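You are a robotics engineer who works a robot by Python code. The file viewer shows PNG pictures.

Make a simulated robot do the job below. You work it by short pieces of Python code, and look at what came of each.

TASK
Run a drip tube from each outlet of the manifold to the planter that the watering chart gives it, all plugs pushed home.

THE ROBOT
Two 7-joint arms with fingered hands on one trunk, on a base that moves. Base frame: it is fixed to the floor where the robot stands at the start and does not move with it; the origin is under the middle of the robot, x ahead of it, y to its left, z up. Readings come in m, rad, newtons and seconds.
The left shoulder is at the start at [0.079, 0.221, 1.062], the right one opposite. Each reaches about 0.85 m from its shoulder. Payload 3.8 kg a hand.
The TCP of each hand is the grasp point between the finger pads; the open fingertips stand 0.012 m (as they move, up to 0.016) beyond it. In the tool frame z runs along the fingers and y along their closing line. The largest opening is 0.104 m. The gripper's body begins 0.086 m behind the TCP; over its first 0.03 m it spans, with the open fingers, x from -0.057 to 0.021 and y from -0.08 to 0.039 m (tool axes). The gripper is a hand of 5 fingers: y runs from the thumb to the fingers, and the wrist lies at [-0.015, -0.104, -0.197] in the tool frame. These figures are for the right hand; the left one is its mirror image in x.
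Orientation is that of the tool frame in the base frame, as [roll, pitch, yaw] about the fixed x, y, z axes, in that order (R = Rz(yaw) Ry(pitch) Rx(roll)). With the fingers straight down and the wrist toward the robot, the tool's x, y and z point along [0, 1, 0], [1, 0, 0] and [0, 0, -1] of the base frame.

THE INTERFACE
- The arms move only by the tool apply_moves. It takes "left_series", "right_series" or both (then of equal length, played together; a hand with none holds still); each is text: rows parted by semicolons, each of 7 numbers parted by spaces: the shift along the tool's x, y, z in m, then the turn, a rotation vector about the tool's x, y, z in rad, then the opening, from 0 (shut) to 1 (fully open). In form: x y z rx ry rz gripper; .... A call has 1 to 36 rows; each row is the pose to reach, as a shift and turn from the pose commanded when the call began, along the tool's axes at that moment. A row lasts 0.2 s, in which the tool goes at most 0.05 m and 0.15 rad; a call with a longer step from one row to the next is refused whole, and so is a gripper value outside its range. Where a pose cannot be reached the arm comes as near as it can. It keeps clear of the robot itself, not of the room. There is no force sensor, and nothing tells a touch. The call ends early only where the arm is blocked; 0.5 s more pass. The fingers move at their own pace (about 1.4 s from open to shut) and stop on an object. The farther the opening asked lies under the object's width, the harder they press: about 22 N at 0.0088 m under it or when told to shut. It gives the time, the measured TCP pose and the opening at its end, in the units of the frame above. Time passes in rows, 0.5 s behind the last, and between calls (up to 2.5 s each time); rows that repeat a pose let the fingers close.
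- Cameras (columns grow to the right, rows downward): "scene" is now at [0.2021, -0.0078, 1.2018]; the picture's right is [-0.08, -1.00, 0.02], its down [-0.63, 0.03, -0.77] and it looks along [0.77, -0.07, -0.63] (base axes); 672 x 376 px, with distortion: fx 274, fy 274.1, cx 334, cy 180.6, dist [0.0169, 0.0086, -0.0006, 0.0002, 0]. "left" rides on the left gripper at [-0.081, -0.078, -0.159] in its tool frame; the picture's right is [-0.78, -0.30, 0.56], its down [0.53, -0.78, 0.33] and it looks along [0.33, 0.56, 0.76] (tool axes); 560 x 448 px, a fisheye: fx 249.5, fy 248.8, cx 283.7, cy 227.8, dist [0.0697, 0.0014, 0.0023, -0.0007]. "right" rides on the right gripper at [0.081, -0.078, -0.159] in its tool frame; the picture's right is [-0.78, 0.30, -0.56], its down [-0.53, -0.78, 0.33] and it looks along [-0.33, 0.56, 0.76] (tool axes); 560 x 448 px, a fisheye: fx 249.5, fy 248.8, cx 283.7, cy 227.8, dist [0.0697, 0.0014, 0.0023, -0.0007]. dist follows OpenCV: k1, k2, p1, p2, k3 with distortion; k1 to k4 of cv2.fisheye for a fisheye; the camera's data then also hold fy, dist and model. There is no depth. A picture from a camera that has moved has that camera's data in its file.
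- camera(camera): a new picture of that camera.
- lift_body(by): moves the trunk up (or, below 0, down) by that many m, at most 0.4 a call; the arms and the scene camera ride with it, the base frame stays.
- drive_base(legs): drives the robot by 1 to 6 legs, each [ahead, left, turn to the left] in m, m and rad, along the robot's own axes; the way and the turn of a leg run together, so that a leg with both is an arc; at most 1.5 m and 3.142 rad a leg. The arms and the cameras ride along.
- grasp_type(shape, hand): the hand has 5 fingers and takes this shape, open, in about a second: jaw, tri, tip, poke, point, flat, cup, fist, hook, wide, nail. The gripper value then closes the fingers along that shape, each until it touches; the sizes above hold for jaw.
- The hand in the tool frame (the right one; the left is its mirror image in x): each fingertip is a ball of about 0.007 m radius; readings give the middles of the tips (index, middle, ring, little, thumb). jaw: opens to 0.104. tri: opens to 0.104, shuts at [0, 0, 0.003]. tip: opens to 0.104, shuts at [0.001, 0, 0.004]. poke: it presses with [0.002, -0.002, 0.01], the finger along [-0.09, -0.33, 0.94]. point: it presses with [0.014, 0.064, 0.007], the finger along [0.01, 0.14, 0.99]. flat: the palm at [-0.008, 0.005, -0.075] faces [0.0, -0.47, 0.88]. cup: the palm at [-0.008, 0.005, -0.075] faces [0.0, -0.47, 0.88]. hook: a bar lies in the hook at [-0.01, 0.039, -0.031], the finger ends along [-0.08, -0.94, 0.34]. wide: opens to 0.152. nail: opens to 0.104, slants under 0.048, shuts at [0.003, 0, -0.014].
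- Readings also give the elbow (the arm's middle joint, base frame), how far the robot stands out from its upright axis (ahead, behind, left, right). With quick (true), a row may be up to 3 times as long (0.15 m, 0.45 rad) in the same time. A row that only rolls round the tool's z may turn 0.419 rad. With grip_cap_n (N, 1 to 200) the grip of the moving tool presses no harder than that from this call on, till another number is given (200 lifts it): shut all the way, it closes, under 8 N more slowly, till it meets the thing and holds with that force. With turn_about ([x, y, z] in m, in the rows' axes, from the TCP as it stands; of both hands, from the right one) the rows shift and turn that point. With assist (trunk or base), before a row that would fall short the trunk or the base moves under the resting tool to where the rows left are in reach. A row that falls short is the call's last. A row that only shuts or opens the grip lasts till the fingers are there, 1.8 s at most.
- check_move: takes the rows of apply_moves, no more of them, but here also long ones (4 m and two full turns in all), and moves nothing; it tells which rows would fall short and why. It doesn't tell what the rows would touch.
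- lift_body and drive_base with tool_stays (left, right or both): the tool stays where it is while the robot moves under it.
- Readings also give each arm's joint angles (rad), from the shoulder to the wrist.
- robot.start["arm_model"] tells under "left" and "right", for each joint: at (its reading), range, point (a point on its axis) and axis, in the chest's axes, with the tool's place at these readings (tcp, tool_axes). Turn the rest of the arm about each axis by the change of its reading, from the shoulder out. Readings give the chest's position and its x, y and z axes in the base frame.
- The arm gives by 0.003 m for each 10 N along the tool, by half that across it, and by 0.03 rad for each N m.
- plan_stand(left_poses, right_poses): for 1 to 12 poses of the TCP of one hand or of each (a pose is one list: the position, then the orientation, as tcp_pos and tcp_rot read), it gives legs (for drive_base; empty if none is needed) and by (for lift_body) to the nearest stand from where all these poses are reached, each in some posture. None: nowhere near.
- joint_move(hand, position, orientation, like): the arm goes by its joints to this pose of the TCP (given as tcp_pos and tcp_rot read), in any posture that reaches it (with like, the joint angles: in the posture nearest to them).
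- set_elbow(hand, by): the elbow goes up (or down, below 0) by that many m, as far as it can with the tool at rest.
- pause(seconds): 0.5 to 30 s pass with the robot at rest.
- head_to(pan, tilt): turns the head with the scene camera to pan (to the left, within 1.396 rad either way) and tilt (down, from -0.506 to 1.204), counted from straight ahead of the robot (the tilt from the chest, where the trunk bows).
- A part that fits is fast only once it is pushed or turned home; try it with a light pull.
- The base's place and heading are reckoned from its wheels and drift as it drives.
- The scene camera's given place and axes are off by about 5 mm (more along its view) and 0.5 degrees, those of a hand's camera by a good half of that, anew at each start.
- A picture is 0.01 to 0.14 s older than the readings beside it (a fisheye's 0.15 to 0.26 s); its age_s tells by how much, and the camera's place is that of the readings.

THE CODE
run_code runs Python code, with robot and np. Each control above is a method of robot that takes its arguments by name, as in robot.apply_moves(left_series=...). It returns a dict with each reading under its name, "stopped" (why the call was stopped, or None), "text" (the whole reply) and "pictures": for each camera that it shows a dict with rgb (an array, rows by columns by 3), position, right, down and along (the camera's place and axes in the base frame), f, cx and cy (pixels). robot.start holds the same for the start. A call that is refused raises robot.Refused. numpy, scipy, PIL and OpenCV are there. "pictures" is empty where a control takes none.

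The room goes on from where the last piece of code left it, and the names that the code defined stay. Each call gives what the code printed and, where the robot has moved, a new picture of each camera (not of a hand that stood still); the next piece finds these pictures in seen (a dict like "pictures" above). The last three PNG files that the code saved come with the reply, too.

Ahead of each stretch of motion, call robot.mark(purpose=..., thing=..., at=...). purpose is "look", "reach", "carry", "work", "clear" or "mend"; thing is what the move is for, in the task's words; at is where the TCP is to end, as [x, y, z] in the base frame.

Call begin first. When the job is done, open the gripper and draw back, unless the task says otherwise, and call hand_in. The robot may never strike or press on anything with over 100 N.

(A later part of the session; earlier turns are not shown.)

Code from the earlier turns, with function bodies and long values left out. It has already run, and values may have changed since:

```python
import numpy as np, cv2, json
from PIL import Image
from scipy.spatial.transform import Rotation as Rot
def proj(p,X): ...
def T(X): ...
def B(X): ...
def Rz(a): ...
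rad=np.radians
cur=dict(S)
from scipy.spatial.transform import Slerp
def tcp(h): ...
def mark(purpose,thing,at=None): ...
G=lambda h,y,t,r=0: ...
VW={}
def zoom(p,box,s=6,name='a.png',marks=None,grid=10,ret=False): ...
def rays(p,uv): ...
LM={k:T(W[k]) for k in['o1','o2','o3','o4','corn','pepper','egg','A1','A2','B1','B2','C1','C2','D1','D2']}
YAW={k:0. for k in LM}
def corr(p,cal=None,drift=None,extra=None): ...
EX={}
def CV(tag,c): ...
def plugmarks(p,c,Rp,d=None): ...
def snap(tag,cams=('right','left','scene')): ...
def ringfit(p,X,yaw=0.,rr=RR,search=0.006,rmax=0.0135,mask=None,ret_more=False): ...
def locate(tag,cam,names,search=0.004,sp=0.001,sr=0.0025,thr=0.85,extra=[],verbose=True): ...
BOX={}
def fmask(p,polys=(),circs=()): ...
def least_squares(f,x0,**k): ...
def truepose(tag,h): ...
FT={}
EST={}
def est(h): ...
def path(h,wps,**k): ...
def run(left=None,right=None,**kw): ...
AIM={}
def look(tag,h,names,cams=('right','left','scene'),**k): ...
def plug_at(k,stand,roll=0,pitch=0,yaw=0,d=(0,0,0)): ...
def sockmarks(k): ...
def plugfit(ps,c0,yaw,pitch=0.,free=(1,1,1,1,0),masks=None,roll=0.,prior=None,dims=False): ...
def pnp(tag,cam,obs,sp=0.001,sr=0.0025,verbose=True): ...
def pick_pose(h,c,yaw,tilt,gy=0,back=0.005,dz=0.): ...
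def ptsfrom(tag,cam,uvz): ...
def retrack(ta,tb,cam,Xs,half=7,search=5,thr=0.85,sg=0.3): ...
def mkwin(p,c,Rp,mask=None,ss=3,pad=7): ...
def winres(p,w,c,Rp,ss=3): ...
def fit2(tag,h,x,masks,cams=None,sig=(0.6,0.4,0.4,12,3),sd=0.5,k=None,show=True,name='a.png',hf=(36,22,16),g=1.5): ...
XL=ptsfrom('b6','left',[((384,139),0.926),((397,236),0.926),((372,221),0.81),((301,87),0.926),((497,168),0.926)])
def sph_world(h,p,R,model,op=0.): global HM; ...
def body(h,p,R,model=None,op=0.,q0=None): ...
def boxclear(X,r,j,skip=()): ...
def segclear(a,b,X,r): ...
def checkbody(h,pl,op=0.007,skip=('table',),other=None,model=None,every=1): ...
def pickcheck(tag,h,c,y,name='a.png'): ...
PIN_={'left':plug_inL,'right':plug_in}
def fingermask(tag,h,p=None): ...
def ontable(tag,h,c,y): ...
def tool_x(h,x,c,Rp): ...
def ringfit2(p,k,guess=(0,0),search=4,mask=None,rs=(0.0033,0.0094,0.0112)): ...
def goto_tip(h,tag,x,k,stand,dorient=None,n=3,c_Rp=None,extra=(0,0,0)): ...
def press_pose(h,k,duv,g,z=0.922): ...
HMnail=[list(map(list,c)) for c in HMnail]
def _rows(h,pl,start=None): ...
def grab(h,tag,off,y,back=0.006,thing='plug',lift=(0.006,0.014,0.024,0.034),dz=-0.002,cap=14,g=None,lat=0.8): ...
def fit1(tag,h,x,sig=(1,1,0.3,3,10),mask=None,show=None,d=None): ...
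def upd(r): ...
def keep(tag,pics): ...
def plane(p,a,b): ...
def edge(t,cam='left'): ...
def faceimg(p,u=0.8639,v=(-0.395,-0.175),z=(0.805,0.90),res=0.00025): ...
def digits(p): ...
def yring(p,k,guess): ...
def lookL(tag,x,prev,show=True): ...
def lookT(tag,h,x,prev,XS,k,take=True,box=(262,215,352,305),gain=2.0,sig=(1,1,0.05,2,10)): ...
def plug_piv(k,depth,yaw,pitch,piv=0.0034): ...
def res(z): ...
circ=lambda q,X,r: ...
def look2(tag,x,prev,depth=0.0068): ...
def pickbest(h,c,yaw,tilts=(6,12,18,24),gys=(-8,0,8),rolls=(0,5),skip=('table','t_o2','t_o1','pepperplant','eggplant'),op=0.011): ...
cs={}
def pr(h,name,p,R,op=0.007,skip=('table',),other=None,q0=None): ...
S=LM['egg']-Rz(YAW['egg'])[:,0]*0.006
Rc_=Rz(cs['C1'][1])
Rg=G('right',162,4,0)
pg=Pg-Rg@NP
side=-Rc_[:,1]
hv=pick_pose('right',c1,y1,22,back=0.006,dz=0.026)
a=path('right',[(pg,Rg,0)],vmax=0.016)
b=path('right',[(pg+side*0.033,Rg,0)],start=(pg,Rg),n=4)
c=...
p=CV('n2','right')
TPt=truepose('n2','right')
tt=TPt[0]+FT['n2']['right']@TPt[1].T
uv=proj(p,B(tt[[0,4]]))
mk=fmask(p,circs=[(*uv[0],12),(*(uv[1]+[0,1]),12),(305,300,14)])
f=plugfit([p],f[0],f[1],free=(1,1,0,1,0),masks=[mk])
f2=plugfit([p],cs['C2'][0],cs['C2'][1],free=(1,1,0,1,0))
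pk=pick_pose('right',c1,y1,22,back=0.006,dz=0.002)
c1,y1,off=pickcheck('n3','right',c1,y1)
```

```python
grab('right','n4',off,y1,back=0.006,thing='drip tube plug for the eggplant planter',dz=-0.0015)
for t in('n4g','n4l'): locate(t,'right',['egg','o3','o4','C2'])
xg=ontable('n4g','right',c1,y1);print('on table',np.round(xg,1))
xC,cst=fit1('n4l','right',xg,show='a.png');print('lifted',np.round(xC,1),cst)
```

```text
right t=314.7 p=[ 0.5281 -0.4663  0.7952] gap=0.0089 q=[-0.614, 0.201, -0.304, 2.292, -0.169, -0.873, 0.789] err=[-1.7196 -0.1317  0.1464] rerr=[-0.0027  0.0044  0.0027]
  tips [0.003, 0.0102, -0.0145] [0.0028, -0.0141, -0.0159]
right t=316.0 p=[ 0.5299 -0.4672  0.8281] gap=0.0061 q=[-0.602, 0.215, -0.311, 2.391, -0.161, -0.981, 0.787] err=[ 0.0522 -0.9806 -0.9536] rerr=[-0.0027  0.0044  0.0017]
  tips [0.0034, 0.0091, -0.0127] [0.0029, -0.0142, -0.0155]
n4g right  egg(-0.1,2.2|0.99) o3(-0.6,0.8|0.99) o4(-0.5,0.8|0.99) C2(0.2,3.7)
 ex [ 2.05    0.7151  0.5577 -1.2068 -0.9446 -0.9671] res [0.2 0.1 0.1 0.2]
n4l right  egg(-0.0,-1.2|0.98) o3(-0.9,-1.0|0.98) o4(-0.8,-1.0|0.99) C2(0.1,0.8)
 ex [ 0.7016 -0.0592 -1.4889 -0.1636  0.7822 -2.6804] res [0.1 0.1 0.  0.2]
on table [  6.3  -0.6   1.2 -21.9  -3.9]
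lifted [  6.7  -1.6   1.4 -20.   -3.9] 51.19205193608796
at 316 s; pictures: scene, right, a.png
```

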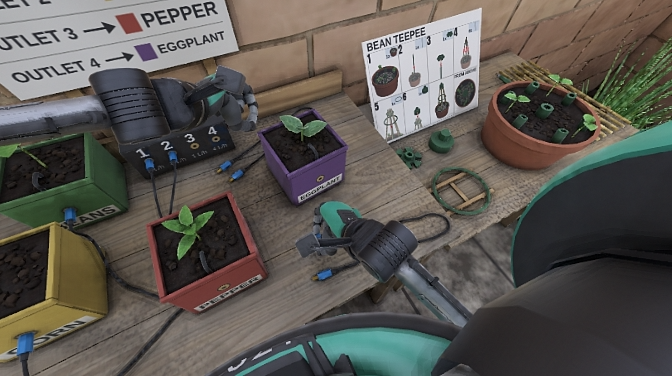

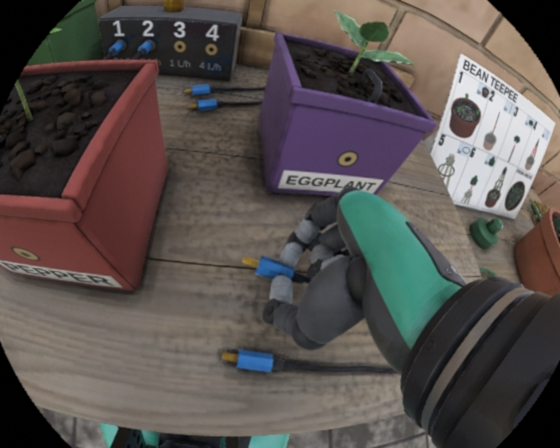

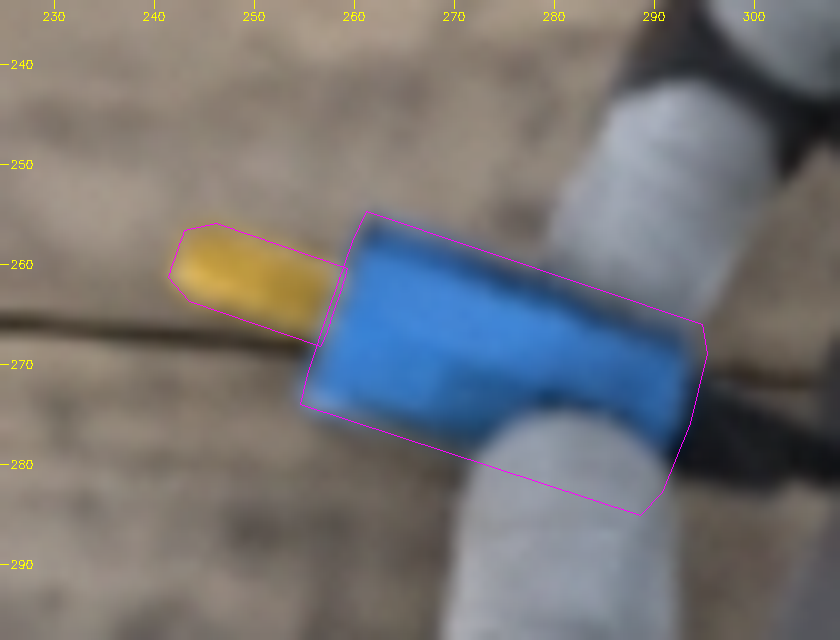

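```python
def tri(obs):
    A=np.zeros((3,3));b=np.zeros(3)
    for p,uv in obs:
        d=rays(p,np.array([uv],float))[0];d=d/np.linalg.norm(d);M=np.eye(3)-np.outer(d,d);A+=M;b+=M@np.array(p['position'])
    return T(np.linalg.solve(A,b))
leaf=tri([(CV('n0','scene'),(279.5,116)),(CV('n1','left'),(324,245))]);print('leaf',leaf,Rz(YAW['egg']).T@(leaf-LM['egg']))
EST.pop('left',None);EST['right']=truepose('n4l','right')
Lp=press_pose('left','egg',(0.045,0.054),(-112,22,12),z=0.924)
X,r,j=sph_world('left',*Lp,HMnail,0);print('leaf clr',(np.linalg.norm(X-leaf,axis=1)-r).min(),'lowest',np.round(X[np.argmin(X[:,2]-r)],3),(X[:,2]-r).min())
Rf=tool_x('right',xC,*plug_at('egg',0.015,roll=33))
p0,R0=est('right');Rm=Slerp([0,1],Rot.from_matrix([R0,Rf[1]]))(0.45).as_matrix()
plR=path('right',[(np.array([0.563,-0.497,0.852]),Rm,0),(Rf[0],Rf[1],0)],vmax=0.02,wmax=0.11)
plL=path('left',[(Lp[0]+[0,0.012,0.055],Lp[1],0),(Lp[0]+[0,0,0.014],Lp[1],0)],n=len(plR))
plL+=[(Lp[0]+[0,0,z],Lp[1],0) for z in(0.008,0.003,0)];plR+=[plR[-1]]*3
ql,qr=cur['left_joint angles'],cur['right_joint angles']
for a,b in zip(plL,plR):
    A=body('left',a[0],a[1],None,0,ql);Bb=body('right',b[0],b[1],None,0.007,qr);ql,qr=A[3],Bb[3]
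    print(np.round(b[0],3),np.round(qr,1),boxclear(*Bb[:3],skip=('table',)),boxclear(*A[:3],skip=('egg','eggrim')),round((np.linalg.norm(A[0][:,None]-Bb[0][None],axis=2)-A[1][:,None]-Bb[1]).min(),3),round((np.linalg.norm(A[0]-leaf,axis=1)-A[1]).min(),3))
```

```text
leaf [ 0.7353 -0.4916  0.977 ] [0.0995 0.0292 0.1149]
leaf clr 0.022108171329254758 lowest [ 0.65  -0.457  0.918] 0.9094602934763285
[ 0.533 -0.468  0.829] [-0.6  0.2 -0.3  2.4 -0.2 -1.   0.8] (0.0556, 'egg', 'index') (0.028, 'eggplant', 'index') 0.156 0.052
[ 0.537 -0.472  0.832] [-0.6  0.2 -0.3  2.4 -0.2 -1.   0.8] (0.053, 'egg', 'index') (0.0246, 'eggplant', 'index') 0.138 0.048
[ 0.542 -0.477  0.836] [-0.6  0.1 -0.3  2.4 -0.2 -1.1  0.9] (0.0501, 'egg', 'index') (0.0205, 'eggplant', 'index') 0.116 0.043
[ 0.548 -0.482  0.84 ] [-0.5  0.  -0.3  2.4 -0.2 -1.2  0.9] (0.0475, 'egg', 'index') (0.0169, 'eggplant', 'index') 0.095 0.038
[ 0.553 -0.488  0.845] [-0.5 -0.  -0.2  2.4 -0.2 -1.2  1. ] (0.0455, 'egg', 'index') (0.014, 'eggplant', 'index') 0.075 0.033
[ 0.558 -0.493  0.848] [-0.5 -0.1 -0.2  2.4 -0.3 -1.3  1. ] (0.0438, 'egg', 'index') (0.0114, 'eggplant', 'index') 0.059 0.03
[ 0.563 -0.498  0.851] [-0.5 -0.1 -0.2  2.4 -0.3 -1.3  1.1] (0.0429, 'egg', 'index') (0.0088, 'eggplant', 'index') 0.048 0.028
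[ 0.568 -0.502  0.851] [-0.4 -0.2 -0.2  2.4 -0.3 -1.4  1.1] (0.0427, 'egg', 'index') (0.0063, 'eggplant', 'index') 0.043 0.027
[ 0.572 -0.506  0.851] [-0.4 -0.2 -0.2  2.3 -0.3 -1.4  1.1] (0.043, 'egg', 'index') (0.0039, 'eggplant', 'index') 0.043 0.025
[ 0.576 -0.511  0.851] [-0.4 -0.3 -0.1  2.3 -0.4 -1.5  1.2] (0.0437, 'egg', 'index') (0.0017, 'eggplant', 'index') 0.047 0.023
[ 0.581 -0.515  0.851] [-0.3 -0.3 -0.1  2.3 -0.4 -1.5  1.2] (0.0444, 'egg', 'index') (-0.0005, 'eggplant', 'index') 0.055 0.02
[ 0.585 -0.52   0.85 ] [-0.3 -0.4 -0.1  2.3 -0.4 -1.6  1.3] (0.0449, 'egg', 'index') (-0.0027, 'eggplant', 'index') 0.053 0.016
[ 0.589 -0.524  0.85 ] [-0.2 -0.4 -0.   2.3 -0.4 -1.6  1.3] (0.0447, 'egg', 'index') (-0.0048, 'eggplant', 'index') 0.046 0.015
[ 0.592 -0.528  0.85 ] [-0.2 -0.4 -0.   2.2 -0.4 -1.7  1.4] (0.0422, 'eggplant', 'camera') (-0.0065, 'eggplant', 'index') 0.042 0.015
[ 0.593 -0.529  0.85 ] [-0.2 -0.4 -0.   2.2 -0.4 -1.7  1.4] (0.0404, 'eggplant', 'camera') (-0.0071, 'eggplant', 'index') 0.041 0.016
[ 0.593 -0.529  0.85 ] [-0.2 -0.4 -0.   2.2 -0.4 -1.7  1.4] (0.0404, 'eggplant', 'camera') (-0.0071, 'eggplant', 'index') 0.04 0.019
[ 0.593 -0.529  0.85 ] [-0.2 -0.4 -0.   2.2 -0.4 -1.7  1.4] (0.0404, 'eggplant', 'camera') (-0.0071, 'eggplant', 'index') 0.038 0.021
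[ 0.593 -0.529  0.85 ] [-0.2 -0.4 -0.   2.2 -0.4 -1.7  1.4] (0.0404, 'eggplant', 'camera') (-0.0071, 'eggplant', 'index') 0.038 0.022
at 316 s; pictures: none, as the robot has not moved
```

```python
Rf=tool_x('right',xC,*plug_at('egg',0.015,roll=35));Rin=tool_x('right',xC,*plug_at('egg',-0.014,roll=35))
OBr=[body('right',*x,None,0.007) for x in(Rf,Rin)]
for duv,g in(((0.045,0.048),(-105,24,8)),((0.045,0.044),(-110,24,10)),((0.05,0.044),(-110,24,12)),((0.045,0.046),(-107,26,12))):
    Lp=press_pose('left','egg',duv,g,z=0.926);X,r,j,q,e=body('left',*Lp);i=np.argmin(X[:,2]-r);C=Lp[0]+Lp[1]@[-0.081,-0.078,-0.159]
    print(duv,g,'leaf %.3f'%(np.linalg.norm(X-leaf,axis=1)-r).min(),'lowest',np.round(Rz(YAW['egg']).T@(X[i]-LM['egg']),3),'%.4f'%(X[i,2]-r[i]),'gap',[round((np.linalg.norm(X[:,None]-o[0][None],axis=2)-r[:,None]-o[1]).min(),3) for o in OBr],np.round(C,3),'vis %.3f'%segclear(S,C,OBr[0][0],OBr[0][1]),boxclear(X[j>1],r[j>1],j[j>1],skip=('eggplant',)))
```

```text
(0.045, 0.048) (-105, 24, 8) leaf 0.019 lowest [0.015 0.062 0.061] 0.9136 gap [np.float64(0.035), np.float64(0.022)] [ 0.58  -0.465  1.078] vis 0.030 (0.0041, 'eggrim', 'ring')
(0.045, 0.044) (-110, 24, 10) leaf 0.017 lowest [0.017 0.06  0.059] 0.9125 gap [np.float64(0.039), np.float64(0.027)] [ 0.577 -0.458  1.074] vis 0.029 (0.0021, 'eggrim', 'ring')
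(0.05, 0.044) (-110, 24, 12) leaf 0.014 lowest [0.022 0.06  0.058] 0.9114 gap [np.float64(0.04), np.float64(0.029)] [ 0.578 -0.456  1.071] vis 0.029 (0.0026, 'eggrim', 'ring')
(0.045, 0.046) (-107, 26, 12) leaf 0.019 lowest [0.016 0.061 0.058] 0.9113 gap [np.float64(0.039), np.float64(0.029)] [ 0.573 -0.455  1.071] vis 0.028 (0.0026, 'eggrim', 'ring')
at 316 s; pictures: none, as the robot has not moved
```

```python
Lp=press_pose('left','egg',(0.05,0.043),(-111,22,11),z=0.925)
p0,R0=est('right');Rm=Slerp([0,1],Rot.from_matrix([R0,Rf[1]]))(0.45).as_matrix()
plR=path('right',[(np.array([0.563,-0.497,0.852]),Rm,0),(Rf[0],Rf[1],0)],vmax=0.02,wmax=0.10)
plL=path('left',[(Lp[0]+[0,0.018,0.06],Lp[1],0),(Lp[0]+[0,0,0.009],Lp[1],0)],n=len(plR)-1)
plL+=[(Lp[0]+[0,0,z],Lp[1],0) for z in(0.003,0)];plR+=[plR[-1]]
mark('carry','drip tube plug to the eggplant planter',Rf[0])
run(left=plL,right=plR)
snap('n5');FT['n5']={x:np.array(cur[x+'_fingertips']) for x in('left','right')}
```

```text
left t=319.6 p=[ 0.6883 -0.4858  0.9181] gap=0.0000 q=[1.447, 0.461, -1.868, 1.857, 0.361, -0.764, 1.799] err=[1.0338 0.9881 6.8772] rerr=[-0.0002 -0.004  -0.0064]
  tips [-0.0051, 0.0041, -0.0141] [-0.0026, -0.0049, -0.0151]
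right t=319.6 p=[ 0.5911 -0.5274  0.8521] gap=0.0061 q=[-0.133, 0.227, -0.227, 2.246, 0.073, -1.778, 1.984] err=[-2.2634  0.862   2.4186] rerr=[ 0.0037 -0.0044  0.0003]
  tips [0.0033, 0.0086, -0.0129] [0.0029, -0.0142, -0.0155]
at 321 s; pictures: scene, right, left
```

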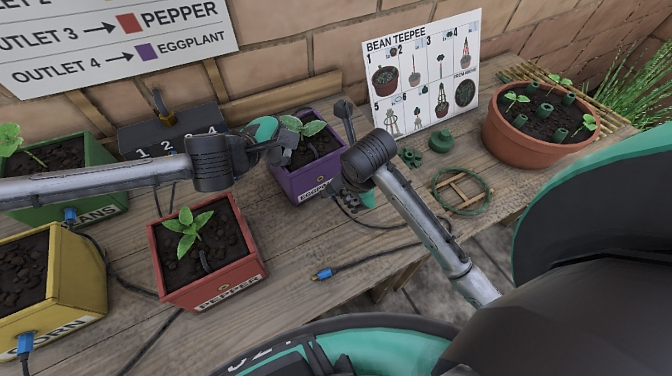

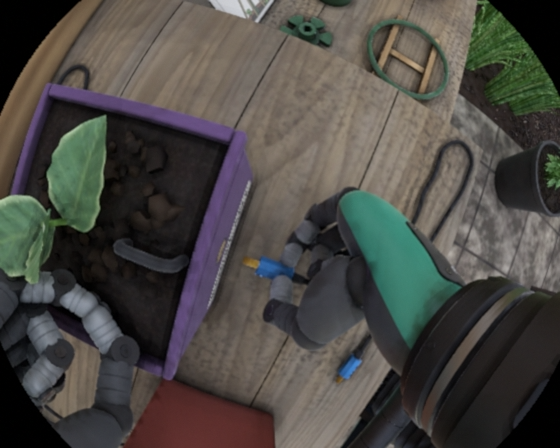

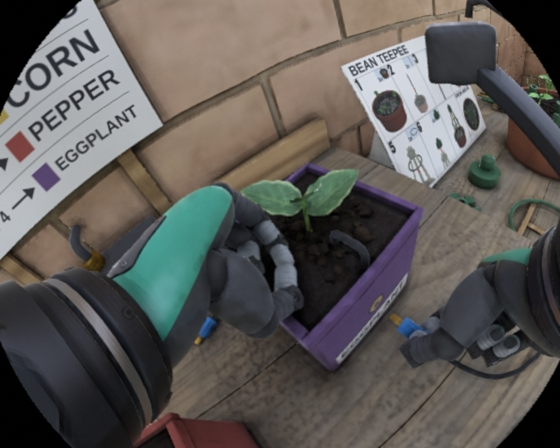

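```python
locate('n5','scene',['egg','pepper','C2','D1','D2'])
for cam in('left','right'):
    p=corr(VW['n5'][cam]);u0=proj(p,B(LM['egg']))
    f=ringfit(p,LM['egg'],YAW['egg'],search=0.006);print(cam,u0,None if f is None else(np.round(f[0]-u0,2),f[1]))
    f=ringfit2(p,'egg');print('  rf2',np.round(f[0]-u0,2),f[1])
ims=[]
for cam in('right','left','scene'):
    p=corr(VW['n5'][cam]);u=np.round(proj(p,B(LM['egg']-[0.015,0,0]))).astype(int);c,Rp=PIN_['right'](tcp('right'),xC)
    ims.append(zoom(dict(p,rgb=np.clip(p['rgb']*1.5,0,255).astype(np.uint8)),(u[0]-38,u[1]-38,u[0]+38,u[1]+38),8,ret=True,marks=sockmarks('egg')(p)+plugmarks(p,c,Rp)))
Image.fromarray(np.hstack(ims)).save('a.png')
```

```text
n5 scene  egg(0.2,0.2|0.87) pepper(0.3,0.4|0.86) C2(0.8,0.4)
 ex [ 0.3378  0.1567 -0.2766  0.869  -0.9019 -0.6929] res [0.1 0.1 0.4]
left [374.8736 302.5832] (array([0.99, 0.87]), np.float64(0.8937399538739579))
  rf2 [1.   0.94] 0.9052240736996096
right [218.4268 249.341 ] (array([1.52, 0.51]), np.float64(0.839045619571524))
  rf2 [1.5  0.44] 0.7624062361440873
at 321 s; pictures: a.png
```

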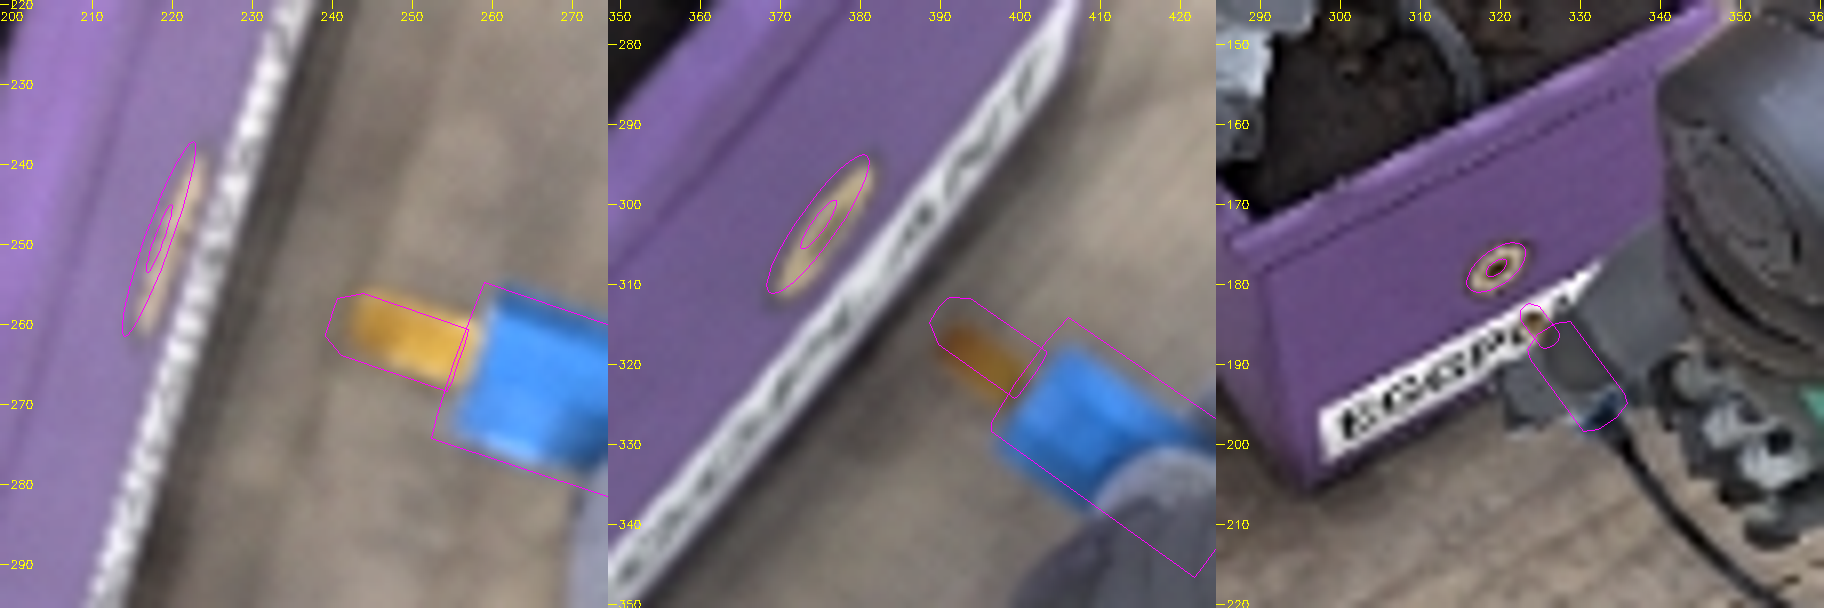

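```python
def ringuv(tag,cam,k):
    p=corr(VW[tag][cam],extra=np.zeros(6));f=ringfit(p,LM[k],YAW[k],search=0.006);f2=ringfit2(p,k);print(cam,None if f is None else np.round(f[0],2),np.round(f2[0],2),round(f2[1],2))
    return f2[0] if f is None else(f[0]+f2[0])/2
pnp('n5','left',[('egg',ringuv('n5','left','egg'),0.2)]);pnp('n5','right',[('egg',ringuv('n5','right','egg'),0.2)])
mR=fingermask('n5','right');mL=fmask(CV('n5','left'),circs=[(418,341,11),(428,336,9),(432,322,7)])
x5,out=fit2('n5','right',xC,[mR,mL],k='egg',sig=(1,1,0.6,8,4),sd=0.8,hf=(36,30,16))
```

```text
left [375.86 303.45] [375.87 303.52] 0.91
n5 left ex [ 0.7613  0.2146 -0.0222  0.0938 -2.1281 -0.4282] res [[-0.0, 0.0]]
right [219.95 249.85] [219.93 249.78] 0.76
n5 right ex [ 0.9744  0.1616  0.5376  0.449  -0.3722 -0.2063] res [[-0.0, -0.0]]
n5 x [  6.7  -1.6   1.8 -22.2  -2.5] d [ 0.2  1.  -0.4] tip [-17.5   1.8  -0.5] ypr [ 0.1  2.2 35.3] cost 57
at 321 s; pictures: a.png
```

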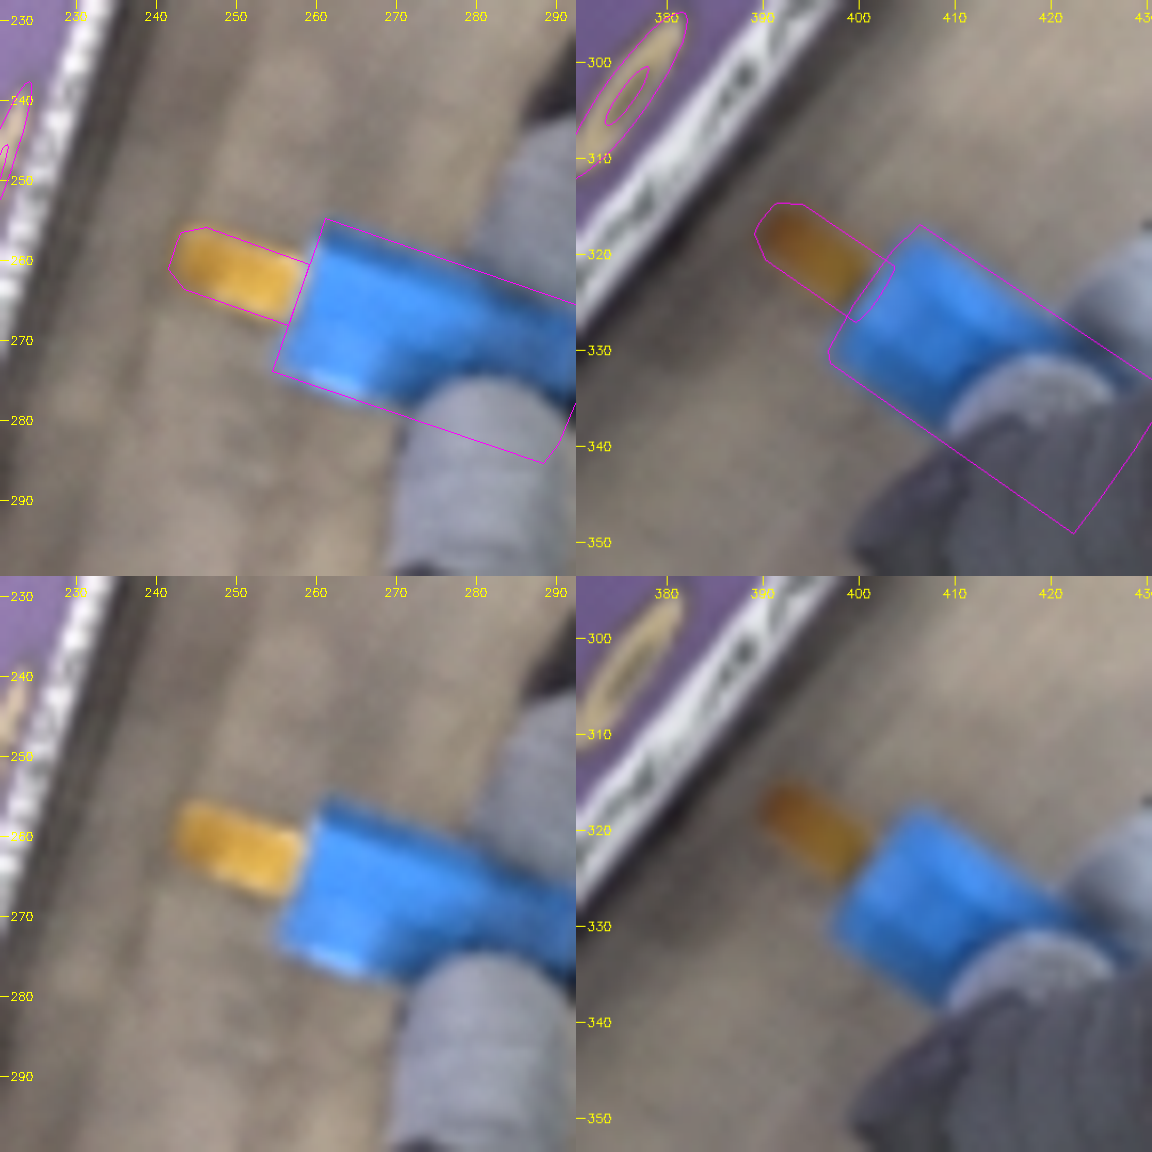

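```python
def stereo(tag,h,x,masks,k,cams=None,sl=0.25,sdp=2.0,sig=(1,1,0.3,8,4),show=True,name='a.png',hf=(36,30,16),g=1.5):
    cams=cams or(h,'left' if h=='right' else 'right');TPt=truepose(tag,h);x=np.array(x,float);xp=x.copy();d=np.zeros(3);ps=[CV(tag,c) for c in cams];PI=PIN_[h]
    los=LM[k]-T(ps[0]['position']);los/=np.linalg.norm(los);W=np.outer(los,los)/sdp+(np.eye(3)-np.outer(los,los))/sl
    for it in range(2):
        c,Rp=PI(TPt,x);ws=[mkwin(p,c+(d*1e-3 if cam!=h else 0),Rp,m) for p,cam,m in zip(ps,cams,masks)]
        def res(z):
            c,Rp=PI(TPt,z[:5]);return np.concatenate([winres(p,w,c+(z[5:]*1e-3 if cam!=h else 0),Rp) for p,cam,w in zip(ps,cams,ws)]+[(z[:5]-xp)/np.array(sig),W@z[5:]])
        s=least_squares(res,np.r_[x,d],jac='3-point',max_nfev=12,xtol=1e-4,ftol=1e-5);x,d=s.x[:5],s.x[5:]
    c,Rp=PI(TPt,x);out=(c+d*1e-3,Rp)
    print(tag,'x',np.round(x,1),'d',np.round(d,1),'tip',np.round(Rz(YAW[k]).T@(out[0]+0.025*Rp[:,0]-LM[k])*1000,1),'ypr',np.round(np.degrees(Rot.from_matrix(Rz(YAW[k]).T@Rp).as_euler('ZYX')),1),'cost %.0f'%s.cost)
    if show:
        ims=[]
        for p,cam,f in zip(ps,cams,hf):
            cc=c+(d*1e-3 if cam!=h else 0);u=np.round(proj(p,B(cc+0.02*Rp[:,0]))).astype(int);q=dict(p,rgb=np.clip(p['rgb']*g,0,255).astype(np.uint8));box=(u[0]-f,u[1]-f,u[0]+f,u[1]+f)
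            ims.append(np.vstack([cv2.resize(zoom(q,box,576//(2*f),marks=mk,ret=True),(576,576)) for mk in(plugmarks(p,cc,Rp)+sockmarks(k)(p),None)]))
        Image.fromarray(np.hstack(ims)).save(name)
    return x,out
x5,out=stereo('n5','right',xC,[mR,mL],'egg')
print(np.round(truepose('n5','right')[0]-tcp('right')[0],4),np.round(truepose('n5','right')[0]-AIM['right'][0],4))
```

```text
n5 x [  6.7  -1.8   1.4 -22.2  -2.5] d [ 0.3  0.5 -2.3] tip [-17.4   1.3  -2. ] ypr [ 0.1  2.2 35.3] cost 57
[-0.0003 -0.0005 -0.001 ] [-0.0025  0.0004  0.0014]
at 321 s; pictures: a.png
```

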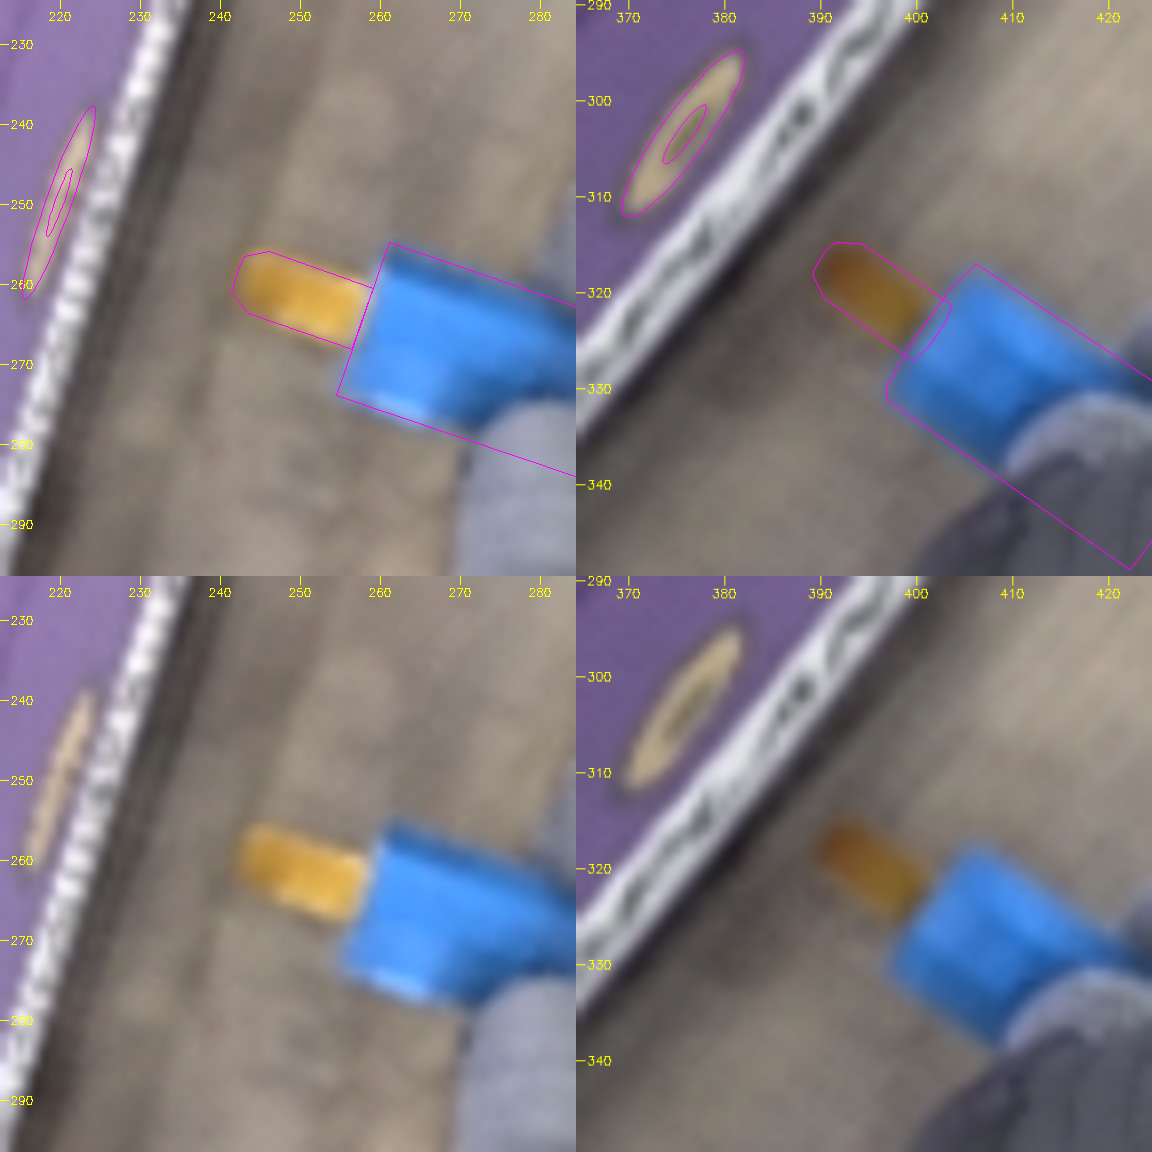

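```python
pl=goto_tip('right','n5',x5,'egg',0.003,dorient=(0,-1.8),n=4,c_Rp=out)
mark('carry','drip tube plug to the eggplant planter',pl[-1][0])
run(right=pl)
snap('n6');FT['n6']={x:np.array(cur[x+'_fingertips']) for x in('left','right')}
pnp('n6','left',[('egg',ringuv('n6','left','egg'),0.2)])
p=corr(VW['n6']['right']);print(proj(p,B(LM['egg'])))
ims=[]
for cam in('right','left'):
    p=corr(VW['n6'][cam]);u=np.round(proj(p,B(LM['egg']-[0.01,0,0]))).astype(int)
    ims.append(zoom(dict(p,rgb=np.clip(p['rgb']*1.5,0,255).astype(np.uint8)),(u[0]-36,u[1]-36,u[0]+36,u[1]+36),12,ret=True))
Image.fromarray(np.hstack(ims)).save('b.png')
```

```text
right t=321.9 p=[ 0.6046 -0.5289  0.8523] gap=0.0058 q=[-0.099, 0.22, -0.229, 2.215, 0.07, -1.754, 1.976] err=[-0.9667 -0.9223  0.1337] rerr=[-0.0017  0.0071  0.0015]
  tips [0.0047, 0.0077, -0.014] [0.0028, -0.013, -0.0153]
left [375.91 303.28] [375.94 303.31] 0.78
n6 left ex [ 0.9451  0.3225 -0.0801  0.2254 -0.8323 -0.0234] res [[-0.0, 0.0]]
[239.0516 257.1267]
at 322 s; pictures: scene, right, b.png
```

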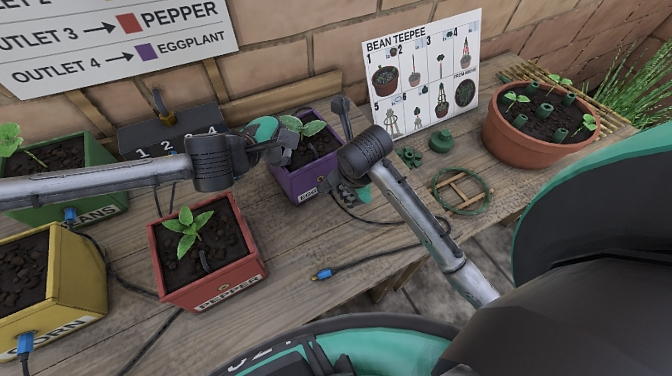

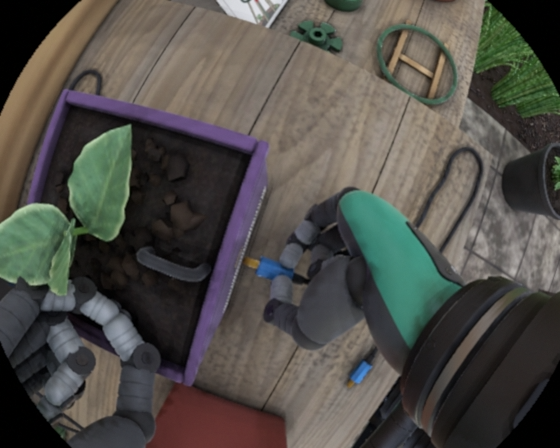

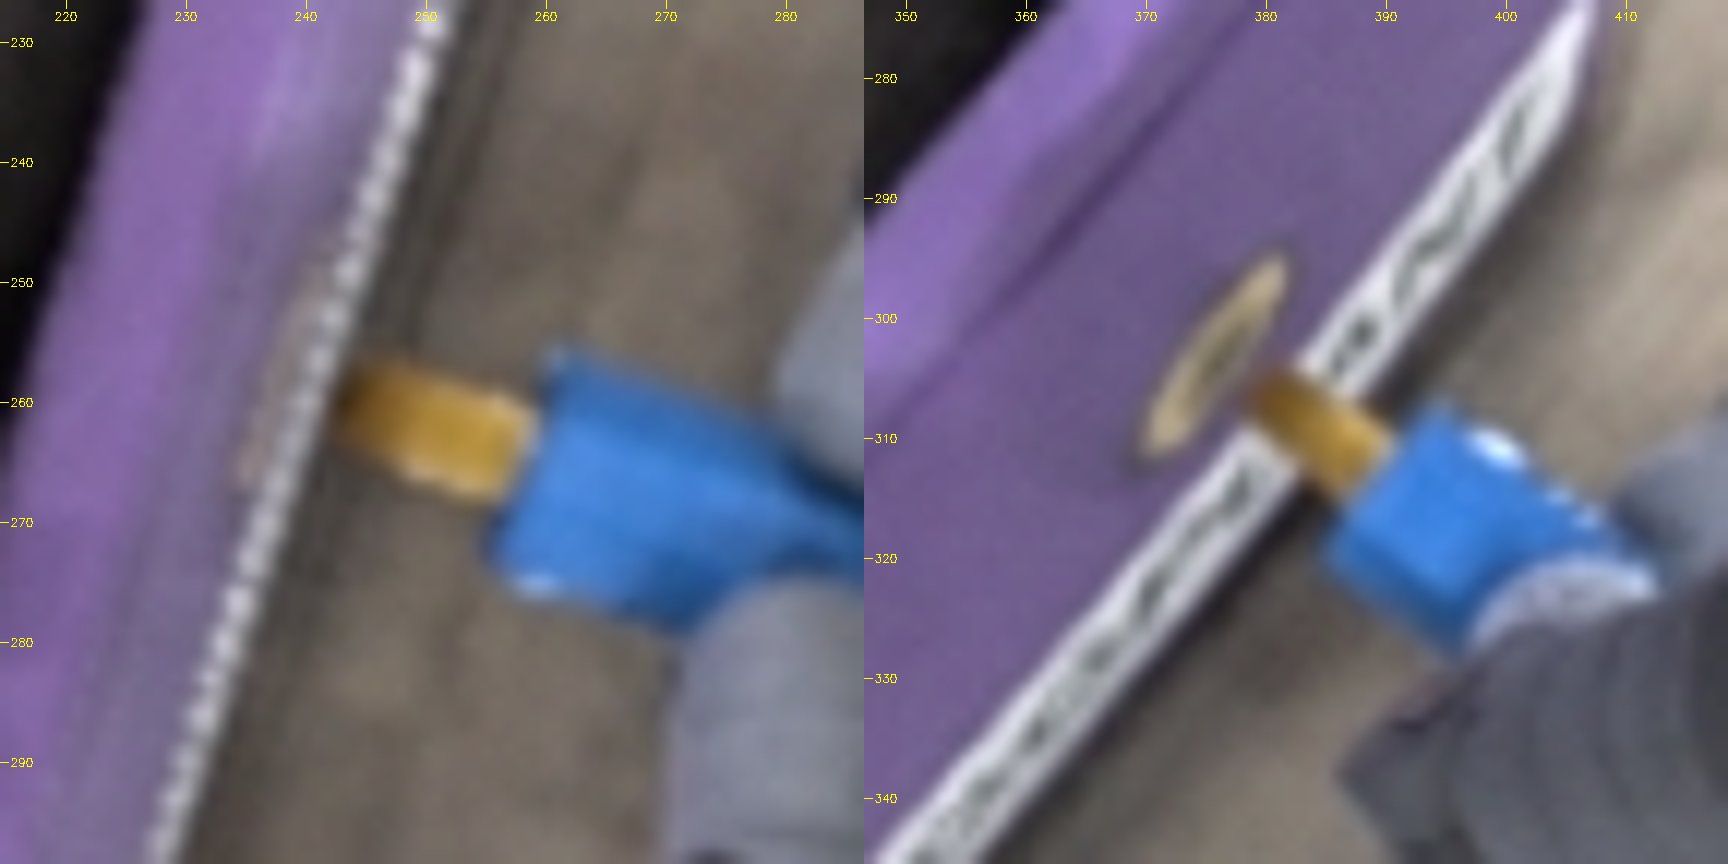

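```python
EX[('n6','left')]=EX[('n5','left')]
p=corr(VW['n6']['right']);f=yring(p,'egg',(-1,0));print(f)
pnp('n6','right',[('egg',f[0],0.25)])
mR=fingermask('n6','right');mL=fmask(CV('n6','left'),circs=[(406,331,11),(416,326,9),(418,314,7)])
x6,out=stereo('n6','right',x5,[mR,mL],'egg')
```

```text
code140:13: RuntimeWarning: invalid value encountered in scalar divide
  return 1-((y[m]-M@co)**2).sum()/((y[m]-Bs@c2)**2).sum()-(co[1,0]<co[2,0])
(array([235.1216, 254.1967]), np.float64(nan))
n6 right ex [-3.2519  0.0791 -0.0027 -0.1163  1.3064  0.7889] res [[0.1, 0.1]]
n6 x [  6.6  -2.6   1.5 -21.5  -1.1] d [1.4 0.4 0.1] tip [-4.8  1.1  2.7] ypr [-1.4  1.2 35.2] cost 109
at 322 s; pictures: a.png
```

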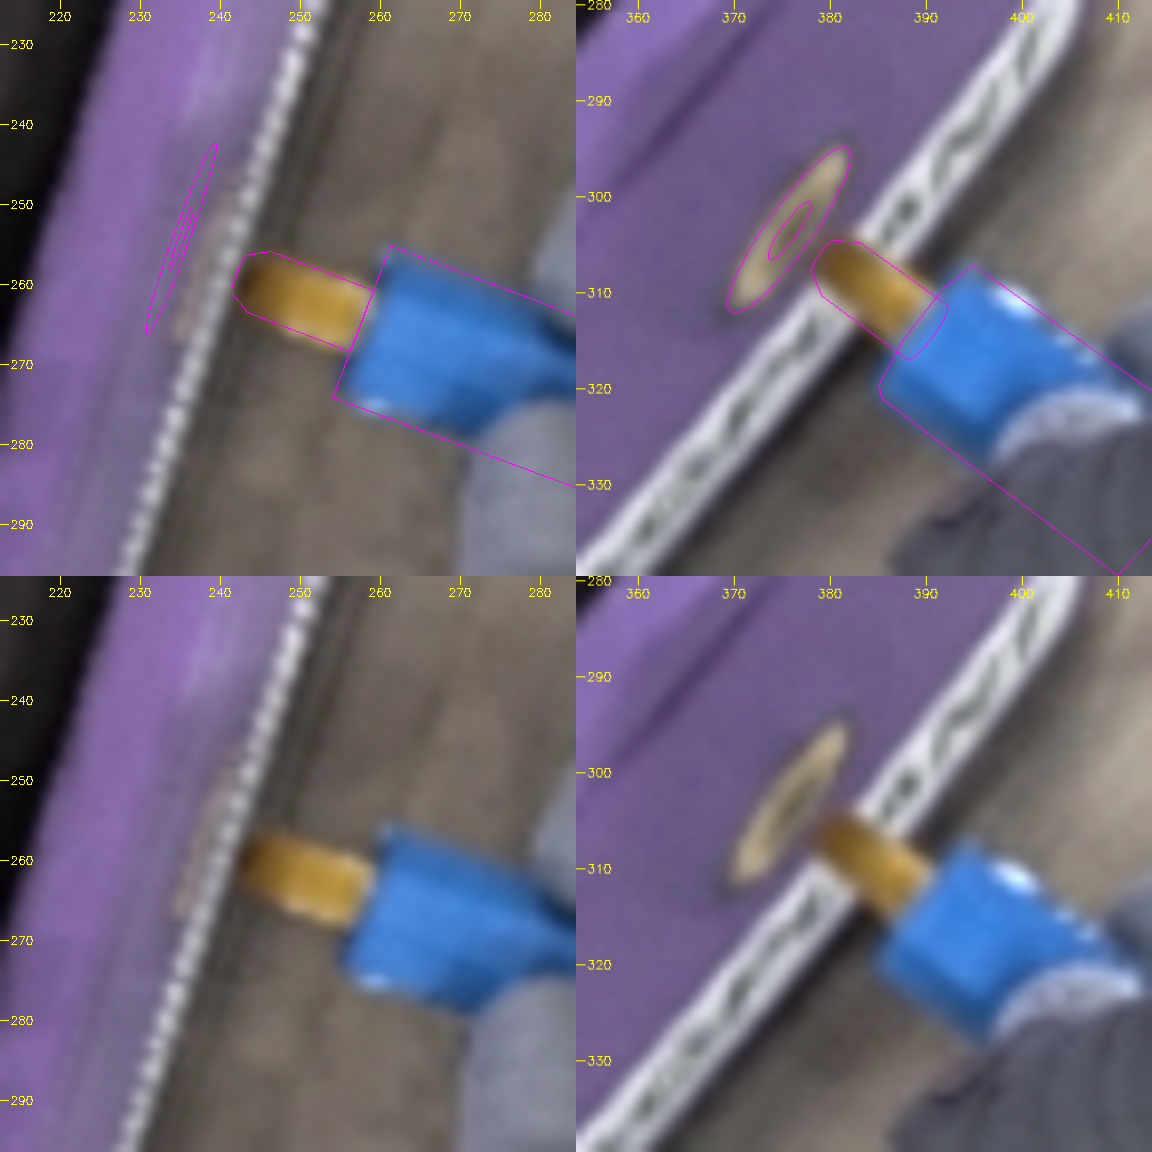

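```python
EX.pop(('n6','right'))
XS=ptsfrom('n5','right',[((241,134),0.925),((168,377),0.925),((50,86),0.925),((160,208),0.916),((152,158),0.916),((185,262),0.925),((122,247),0.935),((349,368),0.81),((283,55),0.8016),((380,145),0.8016)])
ob=retrack('n5','n6','right',XS,half=6,thr=0.8);pnp('n6','right',ob,sp=0.002,sr=0.004)
p=CV('n6','right');print('tracked',proj(p,B(LM['egg'])))
f_=p['rgb'].astype(float);y=(f_[...,0]+f_[...,1])/2-f_[...,2];q=dict(p,rgb=np.dstack([y+60]*3));mk=np.ones(y.shape,bool);yy,xx=np.mgrid[:448,:560];mk=(xx-241.0+(yy-258)*0.33)<0
print(ringfit2(q,'egg',guess=np.zeros(2),search=2,mask=mk))
x6,out=stereo('n6','right',x5,[mR,mL],'egg')
```

```text
lost [ 0.646 -0.597  0.925] 0.7
n6 right ex [-1.1508 -0.1445  0.3635 -1.2274 -2.5026  1.9785] res [[0.4, -0.2], [-0.1, 0.0], [-0.2, -0.2], [-0.9, -0.3], [0.0, 0.3], [0.5, 0.1], [-0.1, 0.2], [0.2, -0.0], [-0.1, 0.2]]
tracked [237.9763 256.8415]
(array([238.0363, 257.0315]), np.float64(0.8295331144416648))
n6 x [  6.5  -2.4   1.8 -21.7  -1.4] d [ 0.   0.5 -2.3] tip [-3.8  0.3  0.2] ypr [-1.   1.  35.1] cost 85
at 322 s; pictures: a.png
```

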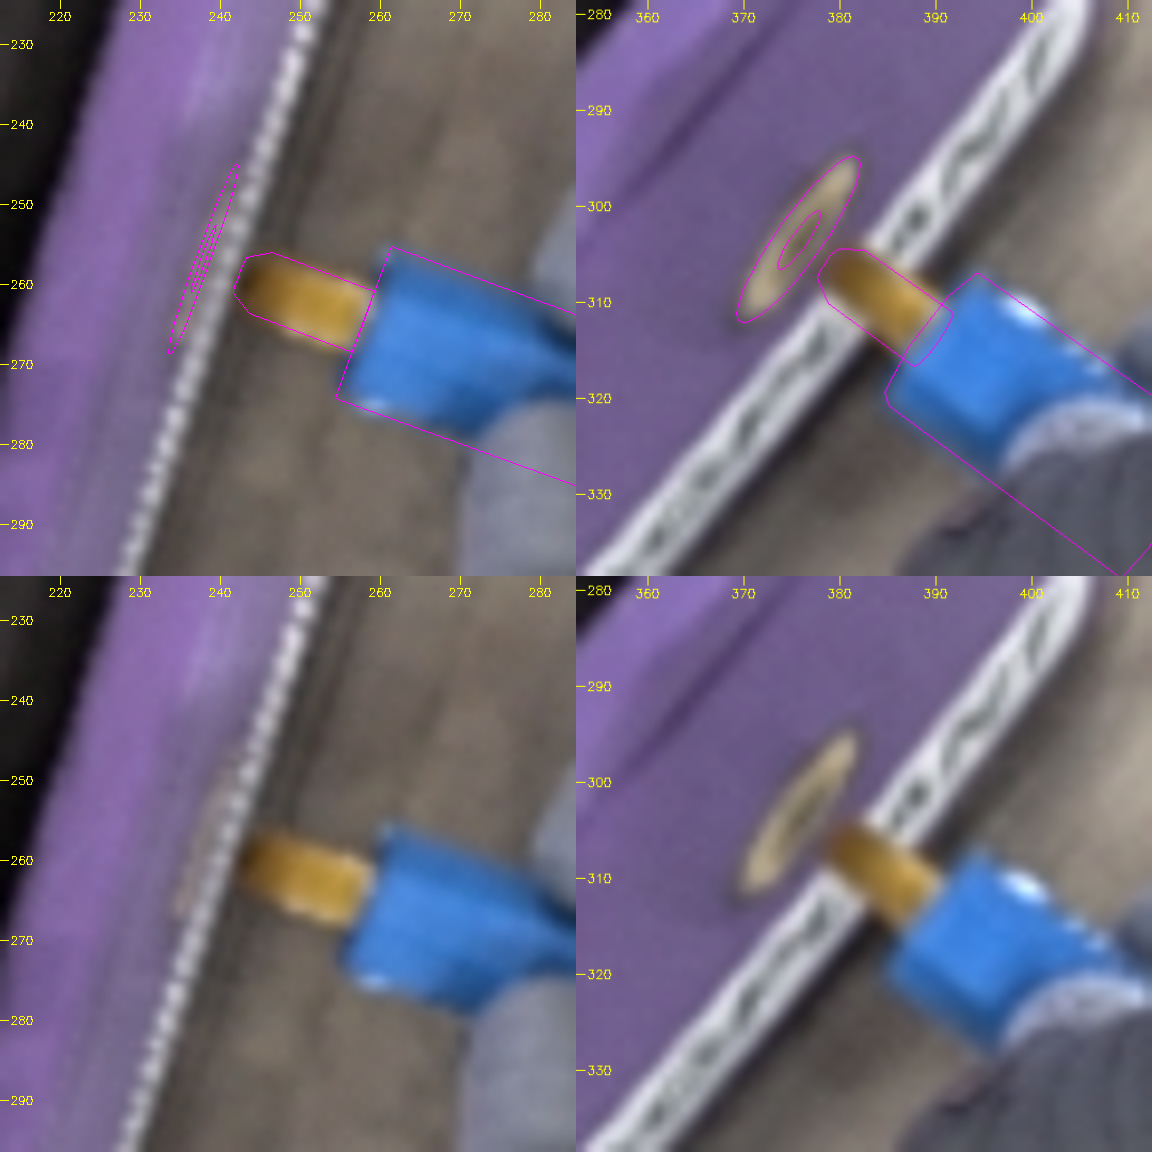

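```python
ax=Rz(YAW['egg'])[:,0];p0,R0=est('right');lat=Rz(YAW['egg'])@[0,-0.0002,0]
mark('work','drip tube plug into the eggplant planter',p0+ax*0.012)
run(right=[(p0+lat+ax*d,R0,0) for d in(0.003,0.006,0.009,0.012)])
def eggl(tag,prev,x):
    snap(tag);FT[tag]={a:np.array(cur[a+'_fingertips']) for a in('left','right')}
    pnp(tag,'right',retrack(prev,tag,'right',XS[:7],half=6,thr=0.75),sp=0.002,sr=0.004)
    pnp(tag,'left',retrack('n5',tag,'left',XL,half=6,thr=0.75),sp=0.002,sr=0.004)
    ims=[]
    for cam in('right','left'):
        p=CV(tag,cam);u=np.round(proj(p,B(LM['egg']-[0.01,0,0]))).astype(int)
        ims.append(zoom(dict(p,rgb=np.clip(p['rgb']*1.5,0,255).astype(np.uint8)),(u[0]-36,u[1]-36,u[0]+36,u[1]+36),12,ret=True))
    Image.fromarray(np.hstack(ims)).save('b.png')
    x,cst=fit1(tag,'right',x);c,Rp=PIN_['right'](truepose(tag,'right'),x)
    print('x',np.round(x,1),'tip',np.round(Rz(YAW['egg']).T@(c+0.025*Rp[:,0]-LM['egg'])*1000,1),np.round(np.degrees(Rot.from_matrix(Rz(YAW['egg']).T@Rp).as_euler('ZYX')),1))
    print('scene ring',np.round(ringfit2(corr(VW[tag]['scene'],extra=EX[('n5','scene')]),'egg')[0]-proj(CV('n5','scene'),B(LM['egg'])),1))
    return x
XL=ptsfrom('n5','left',[((422,209),0.925),((308,335),0.925),((338,360),0.815),((405,279),0.82),((335,236),0.935),((318,165),0.925)])
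x7=eggl('n7','n6',x6)
```

```text
right t=323.2 p=[ 0.6148 -0.5267  0.8533] gap=0.0058 q=[-0.065, 0.208, -0.232, 2.182, 0.068, -1.759, 1.972] err=[-2.7569  0.3511  1.1337] rerr=[-0.0023  0.0092  0.0012]
  tips [0.0047, 0.0077, -0.014] [0.0029, -0.0133, -0.0159]
lost [ 0.646 -0.597  0.925] 0.62
lost [ 0.7741 -0.5845  0.925 ] 0.63
n7 right ex [-0.1328 -0.8442  0.5353 -1.6829 -1.2451  3.2526] res [[0.1, -0.2], [-0.2, -1.0], [-0.5, 0.3], [0.4, 0.8], [0.1, -0.1]]
n7 left ex [-0.3046 -0.3768 -0.3481  3.7247 -5.0108 -7.9008] res [[0.7, -0.2], [-0.2, 0.0], [-0.4, -0.3], [-0.3, -0.0], [0.2, 0.3], [0.1, 0.1]]
x [  5.9  -2.3   2.2 -21.3  -0. ] tip [ 5.8 -0.9  1.8] [-2.1  1.5 35. ]
scene ring [-1.4 -0.3]
at 323 s; pictures: scene, right, b.png
```

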